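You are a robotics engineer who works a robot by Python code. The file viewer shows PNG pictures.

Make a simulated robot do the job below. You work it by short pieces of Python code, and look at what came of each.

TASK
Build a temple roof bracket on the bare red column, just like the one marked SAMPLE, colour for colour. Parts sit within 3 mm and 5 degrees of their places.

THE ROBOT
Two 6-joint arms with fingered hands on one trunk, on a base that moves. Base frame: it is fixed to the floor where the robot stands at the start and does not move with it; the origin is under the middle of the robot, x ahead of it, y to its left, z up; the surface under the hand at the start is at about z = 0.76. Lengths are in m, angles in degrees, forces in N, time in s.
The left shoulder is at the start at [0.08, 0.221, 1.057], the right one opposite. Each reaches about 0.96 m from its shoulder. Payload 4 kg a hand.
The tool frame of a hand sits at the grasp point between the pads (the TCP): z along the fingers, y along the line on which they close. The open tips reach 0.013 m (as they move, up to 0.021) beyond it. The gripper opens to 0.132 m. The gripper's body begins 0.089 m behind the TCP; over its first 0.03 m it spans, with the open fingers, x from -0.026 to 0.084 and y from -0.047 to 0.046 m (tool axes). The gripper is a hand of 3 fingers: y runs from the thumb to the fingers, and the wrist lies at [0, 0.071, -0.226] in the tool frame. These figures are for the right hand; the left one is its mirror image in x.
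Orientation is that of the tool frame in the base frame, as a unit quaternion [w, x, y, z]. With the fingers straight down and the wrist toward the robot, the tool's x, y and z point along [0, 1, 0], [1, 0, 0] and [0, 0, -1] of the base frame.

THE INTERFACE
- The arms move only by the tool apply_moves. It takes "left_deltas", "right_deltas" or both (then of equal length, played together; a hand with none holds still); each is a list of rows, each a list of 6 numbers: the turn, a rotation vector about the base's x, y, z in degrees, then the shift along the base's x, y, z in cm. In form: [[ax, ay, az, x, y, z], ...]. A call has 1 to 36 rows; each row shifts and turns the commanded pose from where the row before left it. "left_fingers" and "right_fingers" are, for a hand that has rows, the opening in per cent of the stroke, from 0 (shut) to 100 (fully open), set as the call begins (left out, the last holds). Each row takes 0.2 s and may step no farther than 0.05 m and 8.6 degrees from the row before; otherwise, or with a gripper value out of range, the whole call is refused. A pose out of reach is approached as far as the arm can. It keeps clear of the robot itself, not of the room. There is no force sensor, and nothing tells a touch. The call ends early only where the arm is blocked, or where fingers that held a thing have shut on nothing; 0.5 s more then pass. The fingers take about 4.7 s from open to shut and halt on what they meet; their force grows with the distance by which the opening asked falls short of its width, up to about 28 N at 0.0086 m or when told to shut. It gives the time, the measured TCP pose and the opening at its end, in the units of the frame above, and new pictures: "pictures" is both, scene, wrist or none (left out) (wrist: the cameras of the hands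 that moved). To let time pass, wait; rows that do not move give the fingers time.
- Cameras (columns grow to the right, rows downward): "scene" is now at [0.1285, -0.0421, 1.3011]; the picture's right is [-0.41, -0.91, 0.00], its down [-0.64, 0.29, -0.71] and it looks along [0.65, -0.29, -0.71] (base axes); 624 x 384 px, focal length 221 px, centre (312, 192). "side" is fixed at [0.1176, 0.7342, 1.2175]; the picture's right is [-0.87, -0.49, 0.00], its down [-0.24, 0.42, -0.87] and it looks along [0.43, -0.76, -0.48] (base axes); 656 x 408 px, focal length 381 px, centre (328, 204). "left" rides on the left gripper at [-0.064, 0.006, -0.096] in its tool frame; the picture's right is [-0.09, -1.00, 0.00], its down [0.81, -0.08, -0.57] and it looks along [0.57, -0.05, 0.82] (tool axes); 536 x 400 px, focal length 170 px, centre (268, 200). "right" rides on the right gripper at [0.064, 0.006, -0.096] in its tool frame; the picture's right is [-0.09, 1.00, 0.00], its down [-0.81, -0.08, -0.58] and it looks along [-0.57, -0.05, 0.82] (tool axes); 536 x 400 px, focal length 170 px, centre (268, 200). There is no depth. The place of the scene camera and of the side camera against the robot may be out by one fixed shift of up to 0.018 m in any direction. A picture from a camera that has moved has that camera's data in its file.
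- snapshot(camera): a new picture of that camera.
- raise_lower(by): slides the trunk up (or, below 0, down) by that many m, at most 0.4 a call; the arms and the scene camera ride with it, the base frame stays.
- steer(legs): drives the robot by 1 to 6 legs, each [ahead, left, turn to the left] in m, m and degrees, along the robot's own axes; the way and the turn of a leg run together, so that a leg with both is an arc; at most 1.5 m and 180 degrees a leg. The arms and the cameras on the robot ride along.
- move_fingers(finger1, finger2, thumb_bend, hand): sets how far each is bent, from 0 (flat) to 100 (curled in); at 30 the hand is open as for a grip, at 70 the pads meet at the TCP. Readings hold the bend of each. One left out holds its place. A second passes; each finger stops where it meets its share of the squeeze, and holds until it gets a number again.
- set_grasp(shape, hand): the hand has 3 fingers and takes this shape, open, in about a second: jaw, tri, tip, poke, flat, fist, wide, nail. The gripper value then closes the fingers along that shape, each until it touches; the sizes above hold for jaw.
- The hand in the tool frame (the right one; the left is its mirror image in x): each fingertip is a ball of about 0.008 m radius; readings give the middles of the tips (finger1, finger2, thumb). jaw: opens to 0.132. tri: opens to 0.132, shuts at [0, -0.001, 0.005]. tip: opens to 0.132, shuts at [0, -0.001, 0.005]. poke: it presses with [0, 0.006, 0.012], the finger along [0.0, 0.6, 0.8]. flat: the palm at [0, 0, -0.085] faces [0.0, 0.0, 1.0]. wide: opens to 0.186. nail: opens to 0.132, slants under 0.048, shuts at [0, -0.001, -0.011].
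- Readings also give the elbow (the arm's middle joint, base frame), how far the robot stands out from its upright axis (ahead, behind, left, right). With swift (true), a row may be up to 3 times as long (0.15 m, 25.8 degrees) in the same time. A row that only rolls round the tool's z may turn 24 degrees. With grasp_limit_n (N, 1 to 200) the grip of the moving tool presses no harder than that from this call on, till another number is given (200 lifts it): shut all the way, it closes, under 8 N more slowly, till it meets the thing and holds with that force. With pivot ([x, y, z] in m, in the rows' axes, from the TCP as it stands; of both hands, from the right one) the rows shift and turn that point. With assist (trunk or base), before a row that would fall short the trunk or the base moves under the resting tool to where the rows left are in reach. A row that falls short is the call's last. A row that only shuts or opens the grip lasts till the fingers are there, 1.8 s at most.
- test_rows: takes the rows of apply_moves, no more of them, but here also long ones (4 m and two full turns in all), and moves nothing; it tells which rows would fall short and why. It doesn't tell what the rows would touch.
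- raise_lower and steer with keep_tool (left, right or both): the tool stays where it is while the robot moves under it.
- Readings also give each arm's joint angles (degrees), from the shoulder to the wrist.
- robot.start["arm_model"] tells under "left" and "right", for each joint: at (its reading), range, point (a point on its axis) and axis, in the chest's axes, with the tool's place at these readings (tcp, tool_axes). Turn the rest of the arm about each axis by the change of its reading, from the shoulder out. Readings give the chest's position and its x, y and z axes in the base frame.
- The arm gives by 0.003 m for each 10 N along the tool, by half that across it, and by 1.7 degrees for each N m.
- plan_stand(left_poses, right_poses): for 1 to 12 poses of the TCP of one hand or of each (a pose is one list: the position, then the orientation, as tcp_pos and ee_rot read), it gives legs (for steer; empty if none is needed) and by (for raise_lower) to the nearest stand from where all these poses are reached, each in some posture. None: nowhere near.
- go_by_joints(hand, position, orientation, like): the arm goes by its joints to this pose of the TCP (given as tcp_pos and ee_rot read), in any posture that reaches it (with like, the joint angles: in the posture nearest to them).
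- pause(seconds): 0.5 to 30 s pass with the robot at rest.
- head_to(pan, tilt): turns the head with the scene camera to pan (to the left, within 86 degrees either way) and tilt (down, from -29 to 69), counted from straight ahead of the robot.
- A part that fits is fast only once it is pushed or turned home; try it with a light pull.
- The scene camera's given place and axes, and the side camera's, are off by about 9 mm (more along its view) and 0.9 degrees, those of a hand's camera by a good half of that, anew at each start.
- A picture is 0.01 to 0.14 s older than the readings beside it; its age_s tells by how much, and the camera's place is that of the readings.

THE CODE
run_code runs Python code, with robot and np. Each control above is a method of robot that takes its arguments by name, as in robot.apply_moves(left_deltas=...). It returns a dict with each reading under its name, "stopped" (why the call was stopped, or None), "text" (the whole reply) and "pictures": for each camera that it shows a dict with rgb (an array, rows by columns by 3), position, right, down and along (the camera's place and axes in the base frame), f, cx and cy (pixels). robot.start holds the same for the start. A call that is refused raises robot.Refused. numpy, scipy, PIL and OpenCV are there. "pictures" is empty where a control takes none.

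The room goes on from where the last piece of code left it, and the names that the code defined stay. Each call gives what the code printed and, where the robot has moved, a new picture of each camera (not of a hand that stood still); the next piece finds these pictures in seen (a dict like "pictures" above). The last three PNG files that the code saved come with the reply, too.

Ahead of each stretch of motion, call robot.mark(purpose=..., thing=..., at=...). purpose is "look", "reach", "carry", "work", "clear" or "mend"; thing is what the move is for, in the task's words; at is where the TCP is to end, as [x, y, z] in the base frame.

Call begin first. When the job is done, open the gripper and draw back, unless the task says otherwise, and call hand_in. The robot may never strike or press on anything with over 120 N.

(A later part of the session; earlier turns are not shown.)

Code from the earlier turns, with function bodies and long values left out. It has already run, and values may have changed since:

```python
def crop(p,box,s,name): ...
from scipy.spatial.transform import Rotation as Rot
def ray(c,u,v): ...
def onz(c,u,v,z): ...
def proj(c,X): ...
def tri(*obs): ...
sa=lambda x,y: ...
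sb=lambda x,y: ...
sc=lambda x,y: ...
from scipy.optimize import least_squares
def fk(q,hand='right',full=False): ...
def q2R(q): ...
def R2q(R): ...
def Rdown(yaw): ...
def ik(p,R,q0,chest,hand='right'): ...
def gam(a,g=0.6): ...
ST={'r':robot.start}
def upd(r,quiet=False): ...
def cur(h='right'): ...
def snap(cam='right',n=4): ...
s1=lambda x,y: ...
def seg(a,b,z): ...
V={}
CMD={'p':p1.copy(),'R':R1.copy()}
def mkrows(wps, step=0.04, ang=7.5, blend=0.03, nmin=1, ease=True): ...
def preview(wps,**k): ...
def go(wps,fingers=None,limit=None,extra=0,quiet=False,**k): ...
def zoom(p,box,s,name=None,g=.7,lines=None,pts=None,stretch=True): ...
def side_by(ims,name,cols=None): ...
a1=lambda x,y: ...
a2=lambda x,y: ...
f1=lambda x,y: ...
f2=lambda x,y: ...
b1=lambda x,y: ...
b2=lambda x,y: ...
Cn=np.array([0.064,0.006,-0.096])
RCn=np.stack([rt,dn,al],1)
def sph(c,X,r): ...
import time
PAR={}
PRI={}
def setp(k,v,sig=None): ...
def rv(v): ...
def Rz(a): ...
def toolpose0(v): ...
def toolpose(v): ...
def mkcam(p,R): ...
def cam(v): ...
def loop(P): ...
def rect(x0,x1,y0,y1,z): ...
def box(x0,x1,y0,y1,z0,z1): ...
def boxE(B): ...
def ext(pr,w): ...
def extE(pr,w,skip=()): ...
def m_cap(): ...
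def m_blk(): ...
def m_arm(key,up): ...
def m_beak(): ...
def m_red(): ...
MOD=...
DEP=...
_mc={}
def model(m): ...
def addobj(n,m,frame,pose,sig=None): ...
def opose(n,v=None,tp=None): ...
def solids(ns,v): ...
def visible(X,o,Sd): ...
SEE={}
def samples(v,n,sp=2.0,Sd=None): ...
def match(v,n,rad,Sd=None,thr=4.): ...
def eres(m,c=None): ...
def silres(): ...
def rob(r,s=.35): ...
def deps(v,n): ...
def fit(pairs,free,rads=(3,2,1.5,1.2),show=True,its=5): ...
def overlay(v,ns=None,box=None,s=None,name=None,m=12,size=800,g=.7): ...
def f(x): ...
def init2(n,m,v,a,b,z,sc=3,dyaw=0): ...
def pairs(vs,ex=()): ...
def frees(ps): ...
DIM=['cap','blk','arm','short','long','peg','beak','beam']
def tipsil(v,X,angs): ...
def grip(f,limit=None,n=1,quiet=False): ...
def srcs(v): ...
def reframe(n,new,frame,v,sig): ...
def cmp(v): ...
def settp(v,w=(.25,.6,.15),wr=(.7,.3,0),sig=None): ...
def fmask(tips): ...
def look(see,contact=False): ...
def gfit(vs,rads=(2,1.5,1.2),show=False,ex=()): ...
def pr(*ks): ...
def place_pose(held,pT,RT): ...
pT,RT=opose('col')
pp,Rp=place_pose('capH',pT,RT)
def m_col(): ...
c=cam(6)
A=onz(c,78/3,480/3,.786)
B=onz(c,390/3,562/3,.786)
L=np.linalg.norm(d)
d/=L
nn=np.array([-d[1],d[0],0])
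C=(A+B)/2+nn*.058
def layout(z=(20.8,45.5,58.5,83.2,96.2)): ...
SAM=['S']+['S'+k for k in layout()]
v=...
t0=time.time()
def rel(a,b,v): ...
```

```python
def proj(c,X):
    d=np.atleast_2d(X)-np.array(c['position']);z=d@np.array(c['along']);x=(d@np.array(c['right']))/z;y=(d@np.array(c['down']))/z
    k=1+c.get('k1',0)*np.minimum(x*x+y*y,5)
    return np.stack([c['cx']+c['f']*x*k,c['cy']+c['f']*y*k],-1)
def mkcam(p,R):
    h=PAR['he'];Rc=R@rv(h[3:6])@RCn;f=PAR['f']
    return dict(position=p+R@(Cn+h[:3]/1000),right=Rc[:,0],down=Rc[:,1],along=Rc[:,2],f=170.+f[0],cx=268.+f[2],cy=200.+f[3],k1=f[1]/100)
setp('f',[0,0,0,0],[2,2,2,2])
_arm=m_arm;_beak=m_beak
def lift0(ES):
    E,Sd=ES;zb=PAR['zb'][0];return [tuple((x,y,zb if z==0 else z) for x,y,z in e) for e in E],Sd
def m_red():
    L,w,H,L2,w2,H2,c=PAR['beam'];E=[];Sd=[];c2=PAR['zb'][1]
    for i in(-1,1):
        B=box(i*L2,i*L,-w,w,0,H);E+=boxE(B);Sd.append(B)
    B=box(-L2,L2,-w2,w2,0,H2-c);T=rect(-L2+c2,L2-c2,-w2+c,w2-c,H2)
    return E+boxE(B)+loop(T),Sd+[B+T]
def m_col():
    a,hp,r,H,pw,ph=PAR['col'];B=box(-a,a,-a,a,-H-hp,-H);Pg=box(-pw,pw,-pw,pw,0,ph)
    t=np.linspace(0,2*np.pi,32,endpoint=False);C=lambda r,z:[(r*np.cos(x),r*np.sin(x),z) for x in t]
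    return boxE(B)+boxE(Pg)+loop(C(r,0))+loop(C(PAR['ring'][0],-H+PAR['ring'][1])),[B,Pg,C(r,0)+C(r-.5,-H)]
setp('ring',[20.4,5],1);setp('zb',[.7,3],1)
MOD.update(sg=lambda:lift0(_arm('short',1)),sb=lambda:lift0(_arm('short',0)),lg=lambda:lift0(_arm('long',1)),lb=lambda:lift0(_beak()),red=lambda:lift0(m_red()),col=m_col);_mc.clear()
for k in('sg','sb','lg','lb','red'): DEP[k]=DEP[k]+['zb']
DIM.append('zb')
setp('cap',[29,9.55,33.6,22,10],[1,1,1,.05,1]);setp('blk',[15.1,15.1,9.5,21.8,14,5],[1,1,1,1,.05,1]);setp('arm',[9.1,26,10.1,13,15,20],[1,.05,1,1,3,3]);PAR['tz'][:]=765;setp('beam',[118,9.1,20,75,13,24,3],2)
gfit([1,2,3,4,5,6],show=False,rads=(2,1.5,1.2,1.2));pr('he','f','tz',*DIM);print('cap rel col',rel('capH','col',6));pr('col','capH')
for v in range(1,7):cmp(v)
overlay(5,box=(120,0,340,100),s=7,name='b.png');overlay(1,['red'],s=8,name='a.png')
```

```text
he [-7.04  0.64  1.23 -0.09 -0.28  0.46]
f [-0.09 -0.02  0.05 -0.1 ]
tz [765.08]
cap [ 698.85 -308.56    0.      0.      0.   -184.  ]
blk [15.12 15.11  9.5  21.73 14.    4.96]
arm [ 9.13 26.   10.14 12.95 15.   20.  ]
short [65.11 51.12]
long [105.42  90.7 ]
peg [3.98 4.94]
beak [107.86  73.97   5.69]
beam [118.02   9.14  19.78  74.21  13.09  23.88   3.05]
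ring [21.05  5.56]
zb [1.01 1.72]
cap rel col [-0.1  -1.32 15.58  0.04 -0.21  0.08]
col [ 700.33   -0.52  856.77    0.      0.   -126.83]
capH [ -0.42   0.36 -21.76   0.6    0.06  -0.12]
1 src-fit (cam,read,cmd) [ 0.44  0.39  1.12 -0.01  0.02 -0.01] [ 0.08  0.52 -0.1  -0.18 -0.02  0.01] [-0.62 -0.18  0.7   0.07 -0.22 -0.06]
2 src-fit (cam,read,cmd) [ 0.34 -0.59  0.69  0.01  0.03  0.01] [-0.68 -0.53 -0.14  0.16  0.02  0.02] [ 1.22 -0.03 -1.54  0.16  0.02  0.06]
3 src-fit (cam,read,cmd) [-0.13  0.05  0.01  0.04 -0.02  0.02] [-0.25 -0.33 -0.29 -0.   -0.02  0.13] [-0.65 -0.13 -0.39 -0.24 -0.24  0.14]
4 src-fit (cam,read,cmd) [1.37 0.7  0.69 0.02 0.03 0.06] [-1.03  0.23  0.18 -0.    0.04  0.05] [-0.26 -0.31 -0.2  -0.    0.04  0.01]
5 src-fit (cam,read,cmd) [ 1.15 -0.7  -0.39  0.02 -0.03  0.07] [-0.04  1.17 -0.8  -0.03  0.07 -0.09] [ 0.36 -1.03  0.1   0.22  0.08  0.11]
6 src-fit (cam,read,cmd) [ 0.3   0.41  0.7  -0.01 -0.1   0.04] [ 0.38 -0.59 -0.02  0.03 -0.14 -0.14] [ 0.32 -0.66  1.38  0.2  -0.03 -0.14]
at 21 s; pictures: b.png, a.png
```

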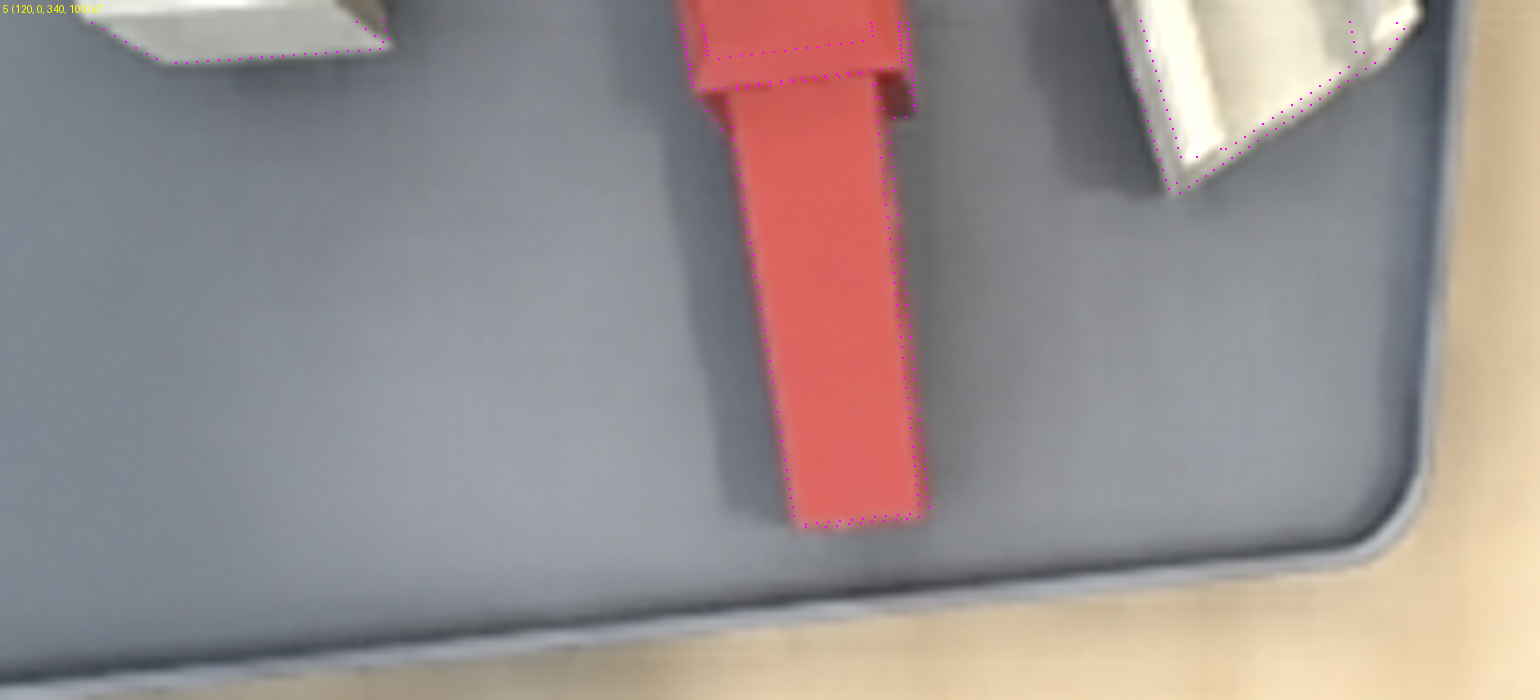

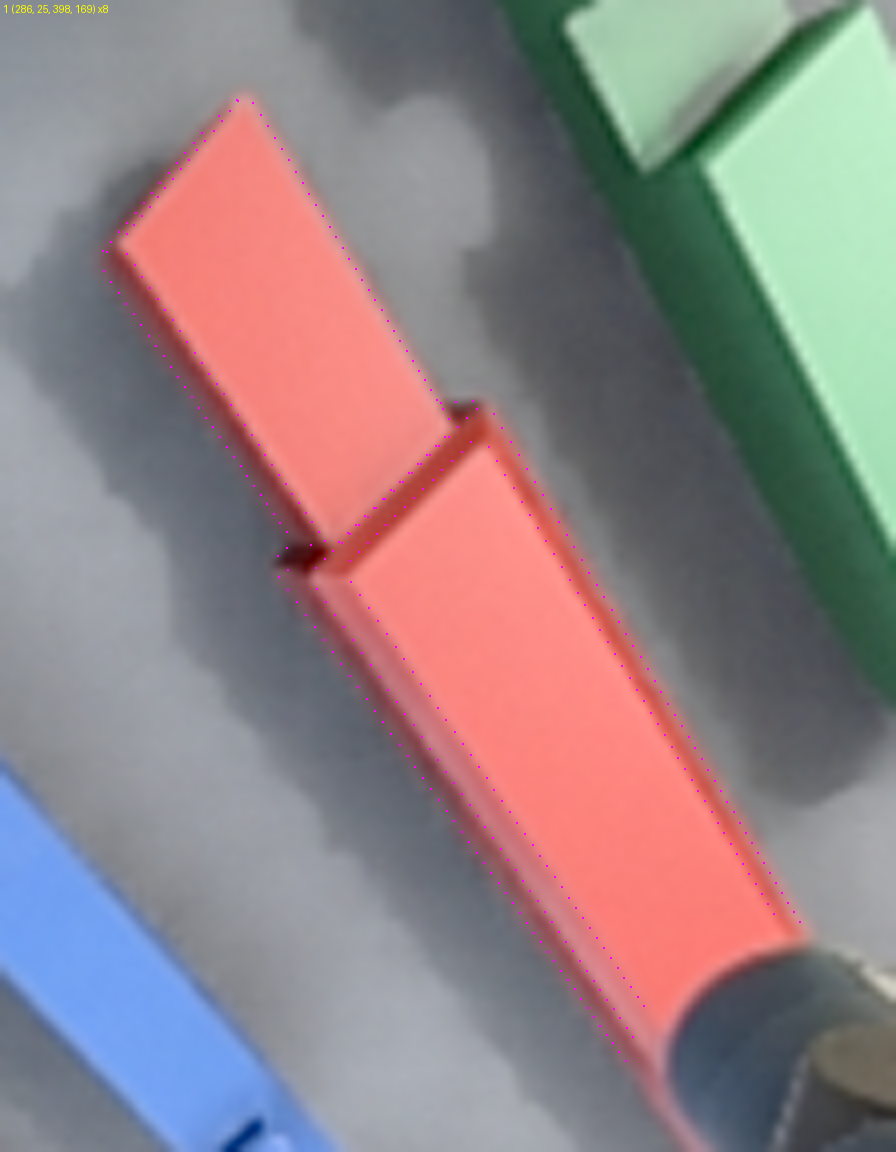

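```python
setp('f',[0,0,0,0],[.02,.002,.02,.02]);PAR['zb'][1]=3
def vfit(v,objs=(),rads=(3,2,1.2,1.2),show=False):
    fit(pairs([v]),[('v',v)]+[('o',n) for n in objs],rads=rads,show=show)
def corr(v,held,pT,RT):
    # commanded pose that brings the held part to pT,RT, given what view v measured
    pp,Rp=place_pose(held,pT,RT);p,R=toolpose(v);pc,Rc=V[v]['cmd']
    return pc+(pp-p),Rp@R.T@Rc
Z=lambda mm:np.array([0,0,mm/1000])
pT,RT=opose('col');pp,Rp=corr(6,'capH',pT,RT)
robot.mark(purpose='carry',thing='yellow cap block',at=list(pp))
go([(pp+Z(11),Rp)],step=.01)
v=look(['capH','col']+SAM);vfit(v,['capH']);cmp(v);print(rel('capH','col',v));pr('capH')
```

```text
t 21.6 stopped None tcp [0.7021, -0.0007, 0.8909] rot [-0.002, -0.449, 0.893, 0.004] open 0.0539 q [-24.8, 45.9, 0.0, 70.3, 145.9, 93.7, 52.3] chest [0.0041, 0.0016, 1.2354]
   err mm [ 1.8  0.7 -0. ] deg [-0.21 -0.07  0.23]
view 7
7 src-fit (cam,read,cmd) [ 0.58 -0.69 -0.07  0.03 -0.01 -0.04] [ 1.16  0.14 -0.17  0.16 -0.07 -0.  ] [-0.63 -0.57 -0.15  0.36 -0.   -0.23]
[-0.37  0.79 12.46  0.03 -0.23  0.18]
capH [ -0.33   0.3  -21.83   0.52  -0.06  -0.04]
at 22 s; pictures: scene, right, side
```

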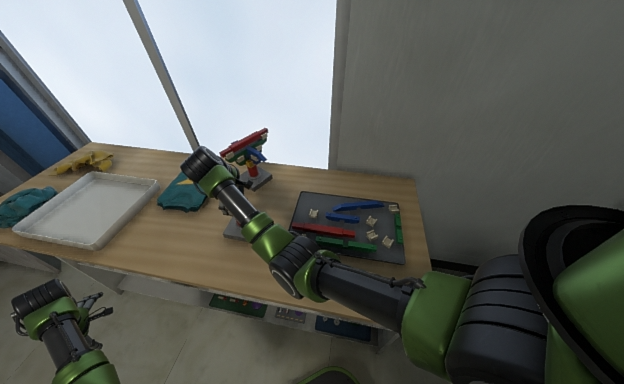

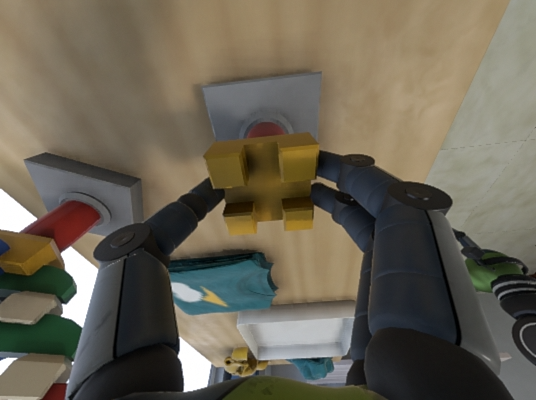

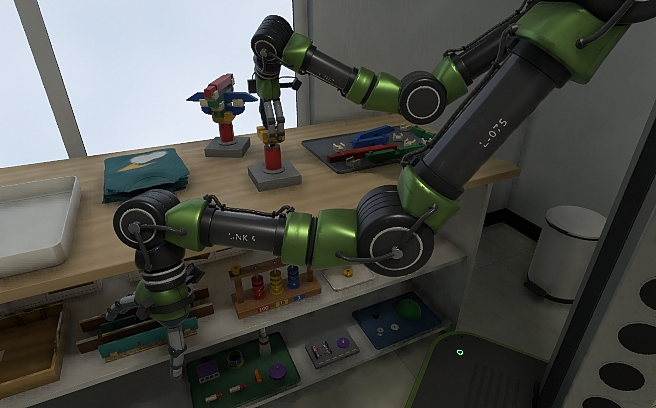

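```python
pa,Ra=corr(6,'capH',pT,RT);pb,Rb=corr(7,'capH',pT,RT);pp=.25*pa+.75*pb
go([(pp+Z(9.5),Rb),(pp+Z(0),Rb)],step=.004,blend=0,ease=False)
v=look(['capH','col']+SAM,contact=True);vfit(v,['capH']);cmp(v);print(rel('capH','col',v));pr('capH');print(ST['r']['right_fingertips'])
D2=snap('side');zoom(D2,(240,110,310,195),10,'a.png')
```

```text
t 22.7 stopped None tcp [0.7004, -0.0009, 0.878] rot [0.001, -0.445, 0.895, 0.006] open 0.0539 q [-24.8, 44.9, 0.0, 70.0, 146.0, 92.7, 53.6] chest [0.0041, 0.0015, 1.2354]
   err mm [ 0.8  0.4 -0.8] deg [-0.05 -0.17 -0.11]
view 8
8 src-fit (cam,read,cmd) [ 0.54  0.33  1.48  0.02 -0.11 -0.09] [ 0.72 -0.38 -0.58  0.11 -0.07  0.  ] [-0.04 -0.8   0.25  0.16  0.1   0.11]
[-0.02 -0.38  0.   -0.04  0.07 -0.33]
capH [ -0.31   0.34 -21.81   0.52  -0.21  -0.03]
[[0.0121, 0.0352, 0.005], [-0.0119, 0.035, 0.0053], [0.0011, -0.0352, 0.0041]]
at 23 s; pictures: scene, right, side, a.png
```

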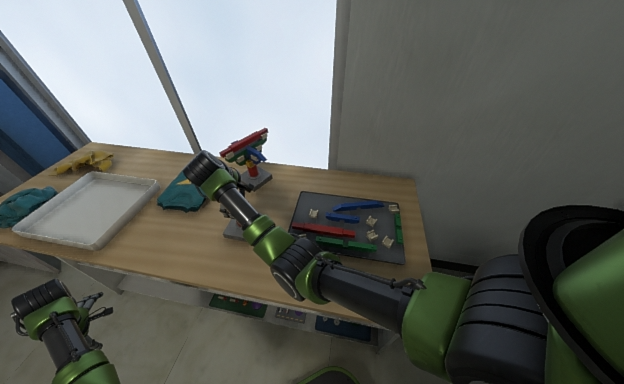

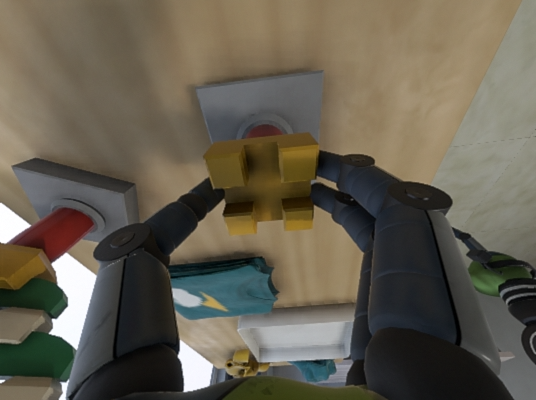

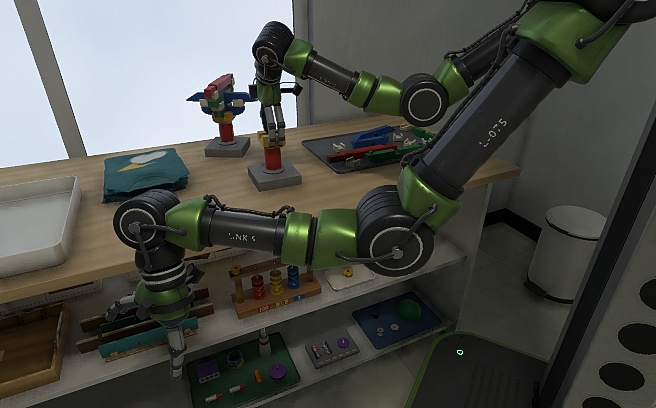

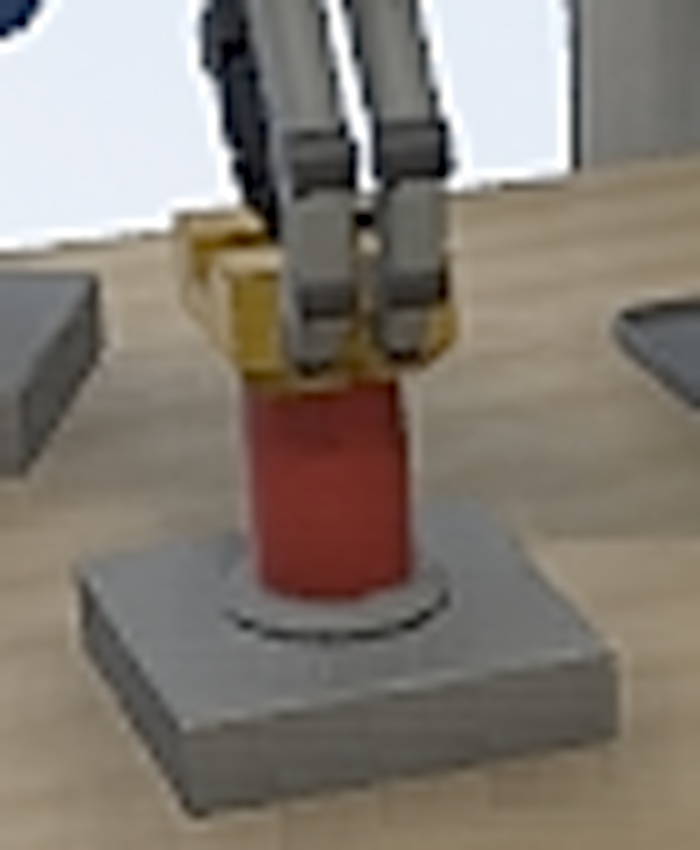

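```python
V['s2']=snap('scene');V['s2']['fixed']='cs';setp('cs',np.zeros(6),[12,12,12,1,1,1])
TRAY=['sb','lb','w1','w2','w3','w6','red','lg']
SEE['s2']=TRAY
# coarse start from known part centres
obs={'w2':(245,530),'w1':(347,298),'w3':(865,368)}
def f(x):
    PAR['cs'][:]=x;c=cam('s2')
    return np.r_[np.concatenate([proj(c,opose(n)[0]+Z(14))[0]-[275+u/9,180+w/9] for n,(u,w) in obs.items()]),proj(c,opose('col')[0]+Z(10))[0]-[205+235/7,115+665/7],x/PRI['cs'][1]]
s=least_squares(f,np.zeros(6));f(s.x);print(s.x)
fit([('s2',n) for n in('sb','lb','w1','w3','w6','red','lg')],['cs'],rads=(1.5,1.2))
overlay('s2',box=(295,185,425,275),s=12,name='a.png')
```

```text
[ 1.2903  5.1534 -9.8619  0.9624  0.3996  0.0732]
cs [  1.13   4.22 -15.3    0.98   0.09   0.14] +- [4.09 4.84 4.56 0.31 0.31 0.22]
s2/sb:55,0.20 s2/lb:71,0.15 s2/w1:14,0.35 s2/w3:16,0.30 s2/w6:11,0.21 s2/red:120,0.20 s2/lg:89,0.15
at 23 s; pictures: a.png
```

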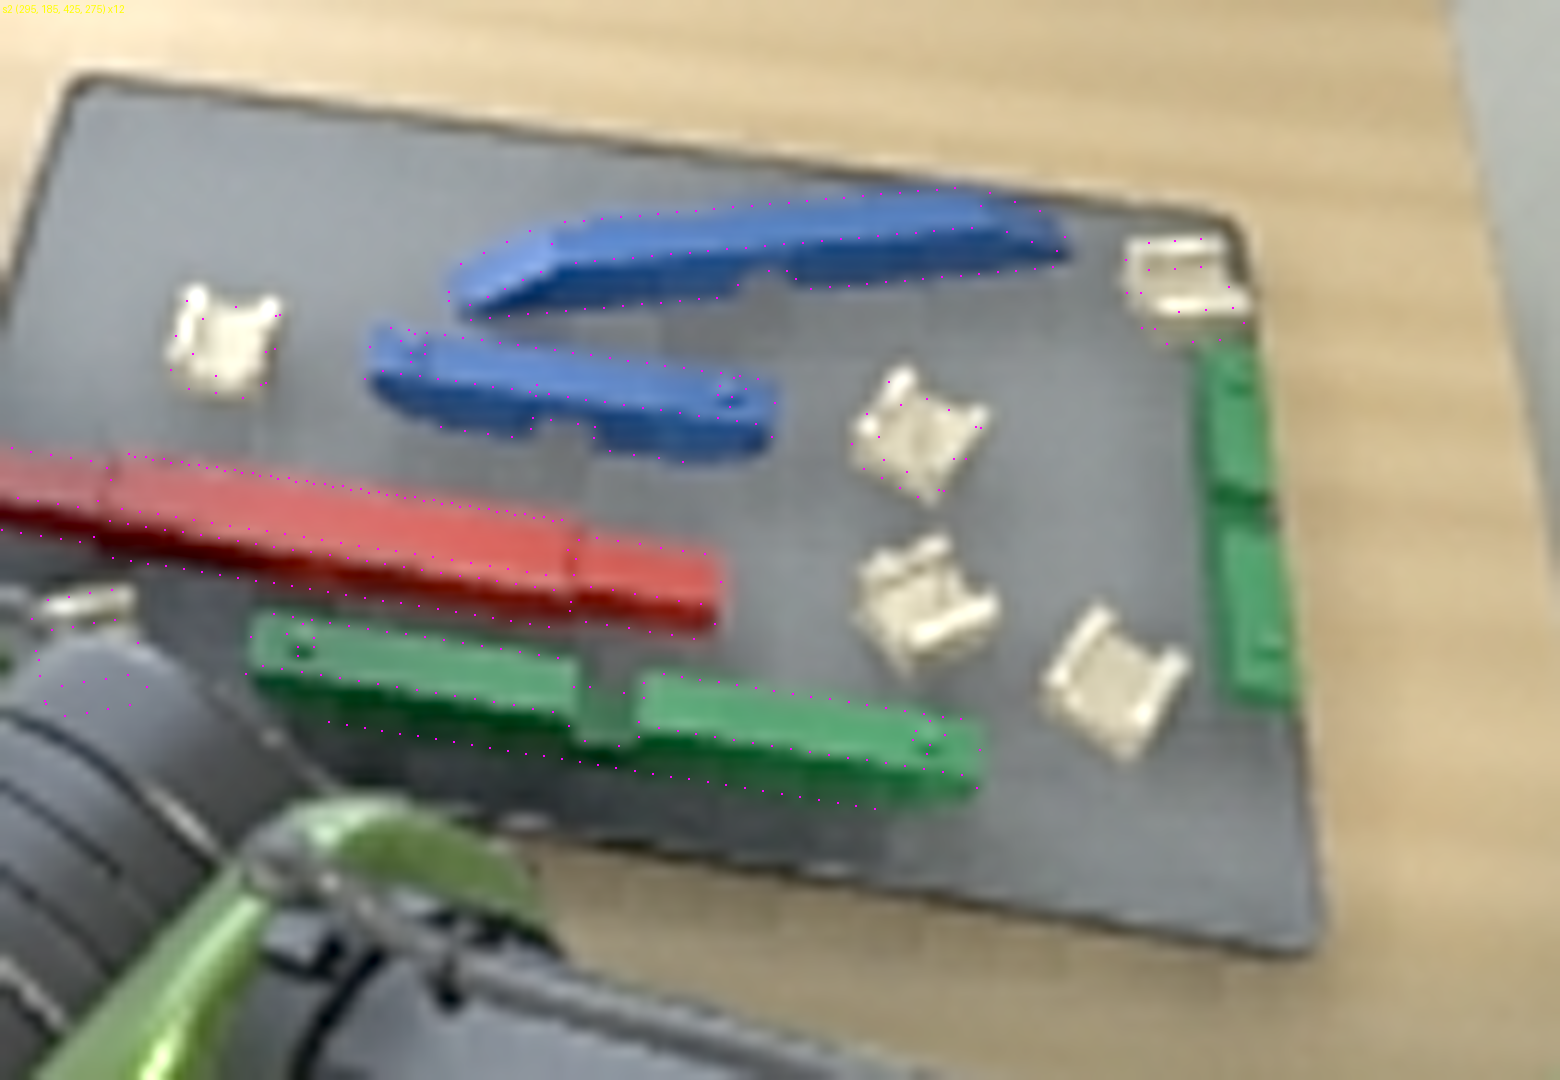

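```python
k=lambda x,y:(295+x/12,185+y/12)
init2('sg','sg','s2',k(1228,350),k(1265,690),.791,sc=1)
init2('w4','blk','s2',k(858,565),k(1000,605),.787,sc=1,dyaw=45)
init2('w5','blk','s2',k(1045,672),k(1190,662),.787,sc=1,dyaw=45)
TRAY+=['sg','w4','w5'];SEE[1]+=['sg','w4']
fit([('s2',n) for n in('sg','w4','w5')],[('o',n) for n in('sg','w4','w5')],rads=(1.2,1.2))
fit([('s2',n) for n in('sg','w4')]+[(1,'sg'),(1,'w4')],[('o',n) for n in('sg','w4')],rads=(3,2,1.2))
robot.mark(purpose='work',thing='yellow cap block',at=list(CMD['p']-Z(1)))
go([(CMD['p']-Z(1),None)],ease=False)
robot.mark(purpose='clear',thing='yellow cap block',at=list(CMD['p']+Z(40)))
grip(54)
go([(CMD['p']+Z(40),None)],step=.025)
addobj('Acap','cap','col',[0,0,0,0,0,0],[2,2,2,1,1,3])
v=look(['Acap','col']+SAM);vfit(v,['Acap']);cmp(v);pr('Acap')
overlay(v,['Acap','col'],name='a.png')
ch=np.array(ST['r']['chest position']);o=PAR[('o','sg')];ps_,Rs_=opose('sg');Rg=Rdown(o[5]);pg=ps_-Rg[:,0]*.027+Z(26)
print(pg);preview([(CMD['p']+[-.05,-.1,.02],None),(pg+Z(110)+[.03,.07,0],Rdown(-195)),(pg+Z(40),Rg)])
```

```text
sg [ 440.1093 -516.3698    0.        0.        0.      145.3206] 0.12800847189107445
w4 [ 460.0306 -414.9546    0.        0.        0.      -89.309 ] 0.04254018940580472
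w5 [ 413.1244 -448.5646    0.        0.        0.      -65.139 ] 0.04333134962684497
('o', 'sg') [ 440.54 -518.67   -0.      0.     -0.    145.51] +- [1.03 0.82 0.02 0.02 0.02 0.74]
('o', 'w4') [ 457.72 -413.84   -0.     -0.     -0.    -89.65] +- [1.08 1.27 0.02 0.02 0.02 4.31]
('o', 'w5') [ 413.24 -449.34    0.      0.     -0.    -60.81] +- [1.04 1.5  0.02 0.02 0.02 3.52]
s2/sg:44,0.16 s2/w4:14,0.25 s2/w5:16,0.15
('o', 'sg') [ 440.07 -518.29   -0.      0.     -0.    145.65] +- [0.22 0.35 0.02 0.02 0.02 0.37]
('o', 'w4') [ 458.6  -412.76    0.      0.     -0.    -89.79] +- [0.07 0.16 0.02 0.02 0.02 0.45]
s2/sg:45,0.21 s2/w4:13,0.35 1/sg:17,0.05 1/w4:49,0.07
t 23.3 stopped None tcp [0.7004, -0.0011, 0.8779] rot [0.001, -0.445, 0.895, 0.006] open 0.0539 q [-24.8, 44.9, 0.0, 70.0, 146.1, 92.6, 53.6] chest [0.0038, 0.0016, 1.2355]
   err mm [0.8 0.2 0.1] deg [-0.05 -0.17 -0.11]
t 24.5 stopped None tcp [0.7002, -0.0015, 0.8755] rot [0.001, -0.445, 0.895, 0.006] open 0.0697 q [-24.7, 44.8, 0.0, 70.0, 146.1, 92.6, 53.6] chest [0.004, 0.0015, 1.2354]
   tips [[0.0115, 0.0428, 0.0049], [-0.0116, 0.043, 0.0047], [0.0007, -0.0439, 0.0041]] [49.0, 49.0, 49.0]
t 25.8 stopped None tcp [0.6996, -0.0012, 0.9179] rot [0.001, -0.445, 0.895, 0.006] open 0.0702 q [-24.8, 47.1, 0.0, 72.5, 145.8, 96.5, 51.0] chest [0.004, 0.0016, 1.2354]
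   err mm [-0.   0.1  0.1] deg [-0.05 -0.17 -0.11]
view 9
9 src-fit (cam,read,cmd) [-0.24  0.54 -0.09 -0.   -0.1  -0.1 ] [ 0.06 -0.04  1.21  0.17 -0.18 -0.03] [ 0.1  -0.17  1.14  0.22 -0.01  0.08]
Acap [ 0.24  0.17  0.31 -0.01 -0.44 -0.29]
[ 0.4624 -0.5335  0.7911]
[ 0.6926 -0.0154  0.9206] [-23.7  45.8   0.   75.2 146.4  97.6  49.1] 0.0 elbow [ 0.352 -0.101  1.002]
[ 0.6786 -0.0434  0.9263] [-21.7  42.7   0.   82.3 146.9 100.   45.5] 0.0 elbow [ 0.344 -0.115  0.987]
[ 0.6611 -0.0785  0.9332] [-19.   39.4   0.   90.  147.7 102.6  41.2] 0.0 elbow [ 0.334 -0.133  0.971]
[ 0.6442 -0.1141  0.936 ] [-16.1  36.5   0.   96.1 147.5 105.1  39.1] 0.0 elbow [ 0.325 -0.149  0.958]
[ 0.6283 -0.1504  0.9329] [-13.2  34.1   0.  100.1 145.1 108.   40.6] 0.0 elbow [ 0.317 -0.164  0.947]
[ 0.6125 -0.1868  0.9292] [-10.1  31.9   0.  103.4 142.9 110.4  42. ] 0.0 elbow [ 0.308 -0.179  0.938]
[ 0.5967 -0.2232  0.9255] [ -6.6  29.9   0.  106.2 141.  112.5  43.4] 0.0 elbow [ 0.3   -0.194  0.93 ]
[ 0.5809 -0.2596  0.9218] [ -2.8  28.3   0.  108.5 139.2 114.2  44.7] 0.0 elbow [ 0.292 -0.209  0.924]
[ 0.5651 -0.296   0.9181] [  1.2  26.6   0.  110.3 137.6 115.   46. ] 2.5 elbow [ 0.283 -0.224  0.918]
[ 0.5493 -0.3324  0.9144] [  5.4  25.    0.  111.7 136.3 115.   47.5] 6.7 elbow [ 0.274 -0.238  0.913]
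[ 0.5335 -0.3688  0.9107] [  9.8  23.9   0.  112.4 135.3 115.   49.1] 10.0 elbow [ 0.266 -0.251  0.909]
[ 0.5177 -0.4052  0.907 ] [ 14.4  23.3   0.  112.3 134.4 115.   50.8] 12.3 elbow [ 0.259 -0.265  0.907]
[ 0.5019 -0.4415  0.9031] [ 19.   23.2   0.  111.5 133.7 115.   52.6] 13.8 elbow [ 0.254 -0.279  0.906]
[ 0.488  -0.4738  0.8894] [ 23.3  23.    0.  109.2 133.5 115.   56.3] 12.5 elbow [ 0.248 -0.291  0.906]
[ 0.4762 -0.5012  0.8634] [ 27.   22.6   0.  105.1 133.8 115.   62.3] 8.6 elbow [ 0.241 -0.301  0.905]
[ 0.467  -0.5227  0.8419] [ 29.9  22.6   0.  101.3 134.2 115.   67.3] 5.3 elbow [ 0.237 -0.309  0.905]
[ 0.4624 -0.5335  0.8311] [ 31.3  22.8   0.   99.2 134.4 115.   69.9] 3.6 elbow [ 0.236 -0.313  0.905]
right hand would fall short: row 10, 11, 12, 13 (row 10: joint 5 at its end (1 is at the shoulder); short by 0.029 m and 5.0 degrees; the last pose is in reach with the trunk moved by 0.05 m; with assist the robot looks for a place from which the rows are in reach)
right fingertips at the last pose, as now bent (base frame): [[0.477, -0.491, 0.826], [0.496, -0.505, 0.826], [0.437, -0.571, 0.827]]
at 26 s; pictures: scene, right, side, a.png
```

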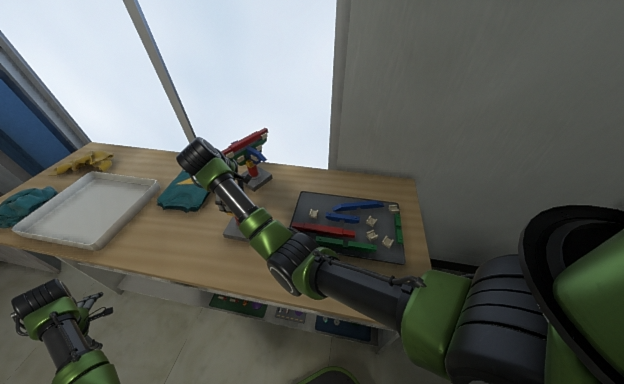

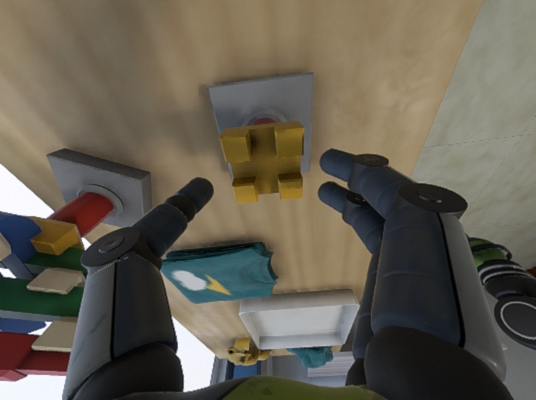

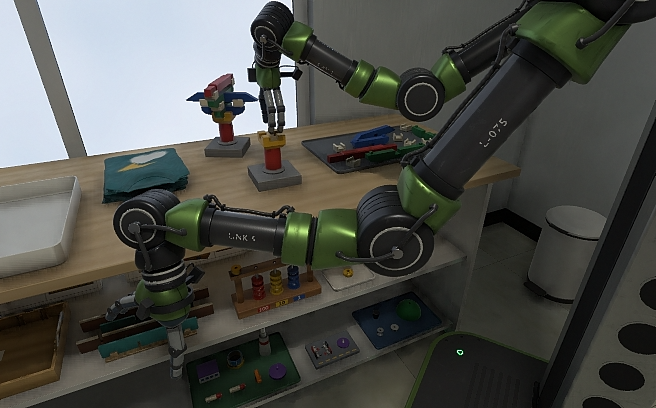

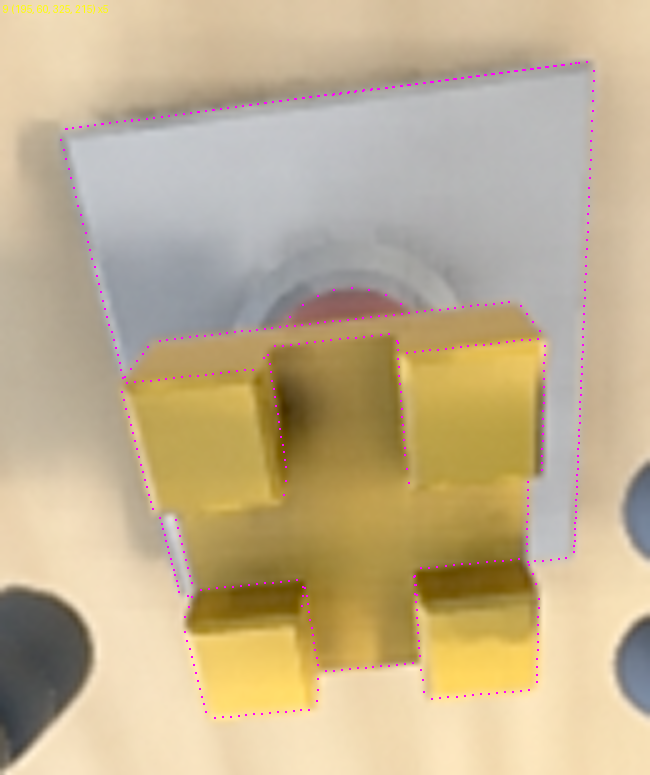

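```python
BR=dict(A=[0,40,0,70,30,-80,140],B=[0,40,0,70,-30,-80,-140],C=[0,40,0,70,145,80,40],D=[0,40,0,70,-145,80,-40])
def Rtool(yaw,tilt=0): return Rdown(yaw)@rv([0,tilt,0])
def gp(n,dyaw,xo,zc,tilt=0):
    p,R=opose(n);yaw=PAR[('o',n)][5]+dyaw;return p-Rdown(yaw)[:,0]*xo/1000+Z(zc+4.6),Rtool(yaw,tilt)
pC,RC=opose('col');yC=PAR[('o','col')][5]
def pl(x,y,z,dyaw,xo,zc,tilt=0): return pC+RC@np.array([x,y,z])/1000-Rdown(yC+dyaw)[:,0]*xo/1000+Z(zc+4.6),Rtool(yC+dyaw,tilt)
T=[('sg',gp('sg',0,27,21.5),'C'),('sg>',pl(0,0,22,0,27,21.5),'C'),('sb',gp('sb',0,31,21.5),'C'),('sb8',gp('sb',0,31,21.5,8),'C'),('sb>',pl(0,0,22,90,31,21.5,8),'A'),
('w3',gp('w3',180,0,13),'A'),('w5',gp('w5',0,0,13),'A'),('b3',pl(0,51,48,90,0,13),'A'),('b4',pl(0,-51,48,90,0,13),'A'),
('w1',gp('w1',0,0,13),'C'),('w2',gp('w2',180,0,13),'C'),('w2t',gp('w2',180,0,13,6),'C'),('b1',pl(51,0,48,0,0,13),'C'),('b2',pl(-51,0,48,0,0,13),'C'),
('lg',gp('lg',0,27,19),'C'),('lgt',gp('lg',0,27,19,5),'C'),('lg>',pl(0,0,62,0,27,19),'C'),('lb',gp('lb',0,31,19),'A'),('lb-',gp('lb',0,-31,19),'A'),('lbt',gp('lb',0,31,19,8),'A'),('lb>',pl(0,0,62,90,31,19),'A'),
('w6',gp('w6',-90,0,10),'A'),('w4',gp('w4',90,0,10),'A'),('w2a',gp('w2',-90,0,10),'A'),('b5',pl(91,0,88,90,0,10),'A'),('b6',pl(-91,0,88,90,0,10),'A'),('red',gp('red',0,0,12),'C'),('red>',pl(0,0,102,0,0,12),'C')]
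for n,(p,R),b in T:
    s=''
    for hz in(1.33,1.37,1.41):
        c_=np.r_[ch[:2],hz];q,e=ik(p,R,BR[b],c_);q2,e2=ik(p+Z(45),R,q,c_);s+=f' | {np.round(q[3:]).astype(int)} {q2[5]:.0f} e{e:.0f},{e2:.0f}'
    print(n,b,s)
```

```text
sg C  | [ 84 139 101  85] 106 e0,0 | [ 78 140  96  89] 101 e0,0 | [ 70 140  91  94] 96 e0,0
sg> C  | [ 53 145  82  62] 87 e0,0 | [ 47 144  76  66] 82 e0,0 | [ 38 143  70  71] 77 e0,0
sb C  | [ 92 162  68  28] 75 e0,0 | [ 86 161  62  30] 69 e0,0 | [ 79 160  55  32] 62 e0,0
sb8 C  | [ 88 154  71  28] 77 e0,0 | [ 82 153  65  31] 72 e0,0 | [ 75 151  59  35] 66 e0,0
sb> A  | [ 80  15 -74 146] -80 e0,0 | [ 75  16 -69 144] -75 e0,0 | [ 70  17 -63 142] -70 e0,0
w3 A  | [ 91  36 -84 118] -90 e0,0 | [ 85  36 -79 114] -85 e0,0 | [ 78  37 -73 109] -80 e0,0
w5 A  | [105  38 -91 112] -97 e0,0 | [ 99  38 -86 108] -92 e0,0 | [ 92  38 -81 104] -87 e0,0
b3 A  | [ 60  26 -75 139] -80 e0,0 | [ 55  27 -70 136] -76 e0,0 | [ 49  28 -64 133] -70 e0,0
b4 A  | [ 80  21 -80 149] -86 e0,0 | [ 76  22 -75 147] -81 e0,0 | [ 71  22 -69 145] -75 e0,0
w1 C  | [ 49 147 112 122] 115 e0,14 | [ 38 149 104 127] 112 e0,0 | [ 12 150  90 136] 105 e2,0
w2 C  | [101 164  67  24] 75 e2,4 | [ 95 164  61  25] 68 e0,2 | [ 88 163  55  27] 62 e0,0
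w2t C  | [ 99 158  70  24] 77 e0,0 | [ 93 157  64  27] 71 e0,0 | [ 86 156  58  30] 64 e0,0
b1 C  | [ 78 146  90  52] 95 e0,0 | [ 74 146  86  55] 91 e0,0 | [ 69 146  81  59] 86 e0,0
b2 C  | [ 45 144  80  64] 86 e0,0 | [ 38 143  75  68] 81 e0,0 | [ 25 141  67  75] 76 e0,0
lg C  | [112 160  72  31] 79 e0,0 | [106 159  66  34] 73 e0,0 | [ 99 158  59  36] 66 e0,0
lgt C  | [110 155  75  31] 82 e0,0 | [104 154  69  34] 75 e0,0 | [ 97 152  63  38] 69 e0,0
lg> C  | [ 58 145  86  59] 91 e0,0 | [ 53 145  81  62] 87 e0,0 | [ 46 144  76  66] 82 e0,0
lb A  | [ 83   6 -61 172] -68 e12,14 | [ 77   6 -54 172] -62 e10,13 | [ 69   6 -48 172] -55 e8,11
lb- A  | [ 81   7 -61 169] -68 e0,0 | [ 75   8 -55 168] -62 e0,0 | [ 67   8 -48 167] -56 e0,0
lbt A  | [ 83  -2 -61 172] -68 e18,17 | [ 77  -1 -54 172] -61 e19,18 | [ 69  -1 -47 172] -55 e19,19
lb> A  | [ 78  22 -82 149] -87 e0,0 | [ 75  22 -77 146] -82 e0,0 | [ 70  23 -71 144] -77 e0,0
w6 A  | [  54   37 -105   70] -111 e0,0 | [ 44  36 -99  65] -106 e0,0 | [ 26  35 -89  58] -100 e0,0
w4 A  | [  91   37 -115   70] -115 e23,44 | [  83   36 -115   65] -115 e4,26 | [  75   34 -110   61] -115 e0,6
w2a A  | [ 91  39 -93 106] -98 e0,0 | [ 85  39 -88 102] -93 e0,0 | [ 77  40 -82  97] -88 e0,0
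b5 A  | [ 93  26 -92 145] -97 e0,0 | [ 90  26 -87 143] -93 e0,0 | [ 86  27 -82 140] -88 e0,0
b6 A  | [ 46  22 -68 145] -74 e0,0 | [ 40  23 -62 143] -69 e0,0 | [ 31  25 -55 139] -63 e0,0
red C  | [ 98 157  71  36] 78 e0,0 | [ 92 156  65  39] 72 e0,0 | [ 85 155  59  42] 66 e0,0
red> C  | [ 69 146  92  53] 97 e0,0 | [ 66 146  88  56] 93 e0,0 | [ 61 145  83  60] 89 e0,0
at 26 s; pictures: none, as the robot has not moved
```

```python
pg,Rg=gp('sg',0,27,21.5)
robot.mark(purpose='reach',thing='short green arm',at=list(pg))
r=upd(robot.raise_lower(by=0.135,keep_tool='right'));CMD['p'],CMD['R']=cur();ch=np.array(r['chest position'])
wp=[(pg+Z(85)+[.03,.06,0],Rdown(-200)),(pg+Z(35),Rg)]
preview(wp,step=.048)
go(wp,fingers=28,step=.048)
v=look(['sg','w3','w4','w5','w6','lb']);overlay(v,box=(0,0,536,400),s=3,name='a.png')
```

```text
t 28.5 stopped None tcp [0.7, -0.0012, 0.9175] rot [0.001, -0.444, 0.896, 0.006] open 0.0702 q [-24.7, 41.0, 0.0, 60.5, 145.7, 81.6, 61.1] chest [0.003, 0.002, 1.3712]
[ 0.6927 -0.0178  0.916 ] [-23.6  39.4   0.   62.6 145.3  83.2  61.8] 0.0 elbow [ 0.326 -0.112  1.107]
[ 0.6781 -0.051   0.9131] [-21.5  35.5   0.   69.  144.5  86.9  62.8] 0.0 elbow [ 0.312 -0.128  1.089]
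[ 0.6599 -0.0925  0.9095] [-18.5  31.2   0.   75.7 143.5  90.8  64. ] 0.0 elbow [ 0.296 -0.147  1.071]
[ 0.6416 -0.134   0.9059] [-15.3  27.5   0.   81.2 142.5  94.1  65.3] 0.0 elbow [ 0.28  -0.165  1.057]
[ 0.6234 -0.1755  0.9023] [-11.6  24.3   0.   85.7 141.6  96.7  66.5] 0.0 elbow [ 0.265 -0.181  1.046]
[ 0.6051 -0.217   0.8986] [ -7.6  21.5   0.   89.4 140.9  98.8  67.6] 0.0 elbow [ 0.252 -0.196  1.037]
[ 0.5869 -0.2585  0.895 ] [ -3.3  19.2   0.   92.2 140.2 100.4  68.8] 0.0 elbow [ 0.239 -0.21   1.03 ]
[ 0.5686 -0.3     0.8914] [  1.4  17.4   0.   94.3 139.7 101.6  69.8] 0.0 elbow [ 0.229 -0.223  1.025]
[ 0.5504 -0.3415  0.8877] [  6.4  16.1   0.   95.5 139.4 102.4  70.9] 0.0 elbow [ 0.22  -0.235  1.022]
[ 0.5321 -0.383   0.8841] [ 11.6  15.4   0.   95.8 139.1 102.8  71.9] 0.0 elbow [ 0.214 -0.246  1.02 ]
[ 0.5139 -0.4245  0.8805] [ 16.9  15.3   0.   95.3 138.9 103.   73. ] 0.0 elbow [ 0.21  -0.259  1.02 ]
[ 0.496 -0.465  0.875] [ 22.2  15.8   0.   93.7 138.8 102.8  74.6] 0.0 elbow [ 0.209 -0.271  1.021]
[ 0.4802 -0.4979  0.8559] [ 26.6  16.4   0.   89.6 138.8 101.8  78.9] 0.0 elbow [ 0.208 -0.283  1.023]
[ 0.4683 -0.5216  0.8361] [ 29.7  17.1   0.   85.2 139.1 100.7  83.2] 0.0 elbow [ 0.208 -0.292  1.025]
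[ 0.4624 -0.5335  0.8262] [ 31.3  17.7   0.   82.8 139.2 100.   85.4] 0.0 elbow [ 0.209 -0.297  1.026]
every row is in reach
right fingertips at the last pose, as now bent (base frame): [[0.476, -0.492, 0.821], [0.496, -0.505, 0.821], [0.437, -0.571, 0.821]]
t 32.1 stopped None tcp [0.4602, -0.5344, 0.8266] rot [-0.002, 0.291, 0.957, 0.002] open 0.0382 q [31.3, 17.2, 0.0, 84.1, 139.5, 100.3, 84.5] chest [0.0032, -0.0005, 1.3719]
   err mm [-2.2 -0.9  0.4] deg [0.29 0.15 0.52]
view 10
at 32 s; pictures: scene, right, left, side, a.png
```

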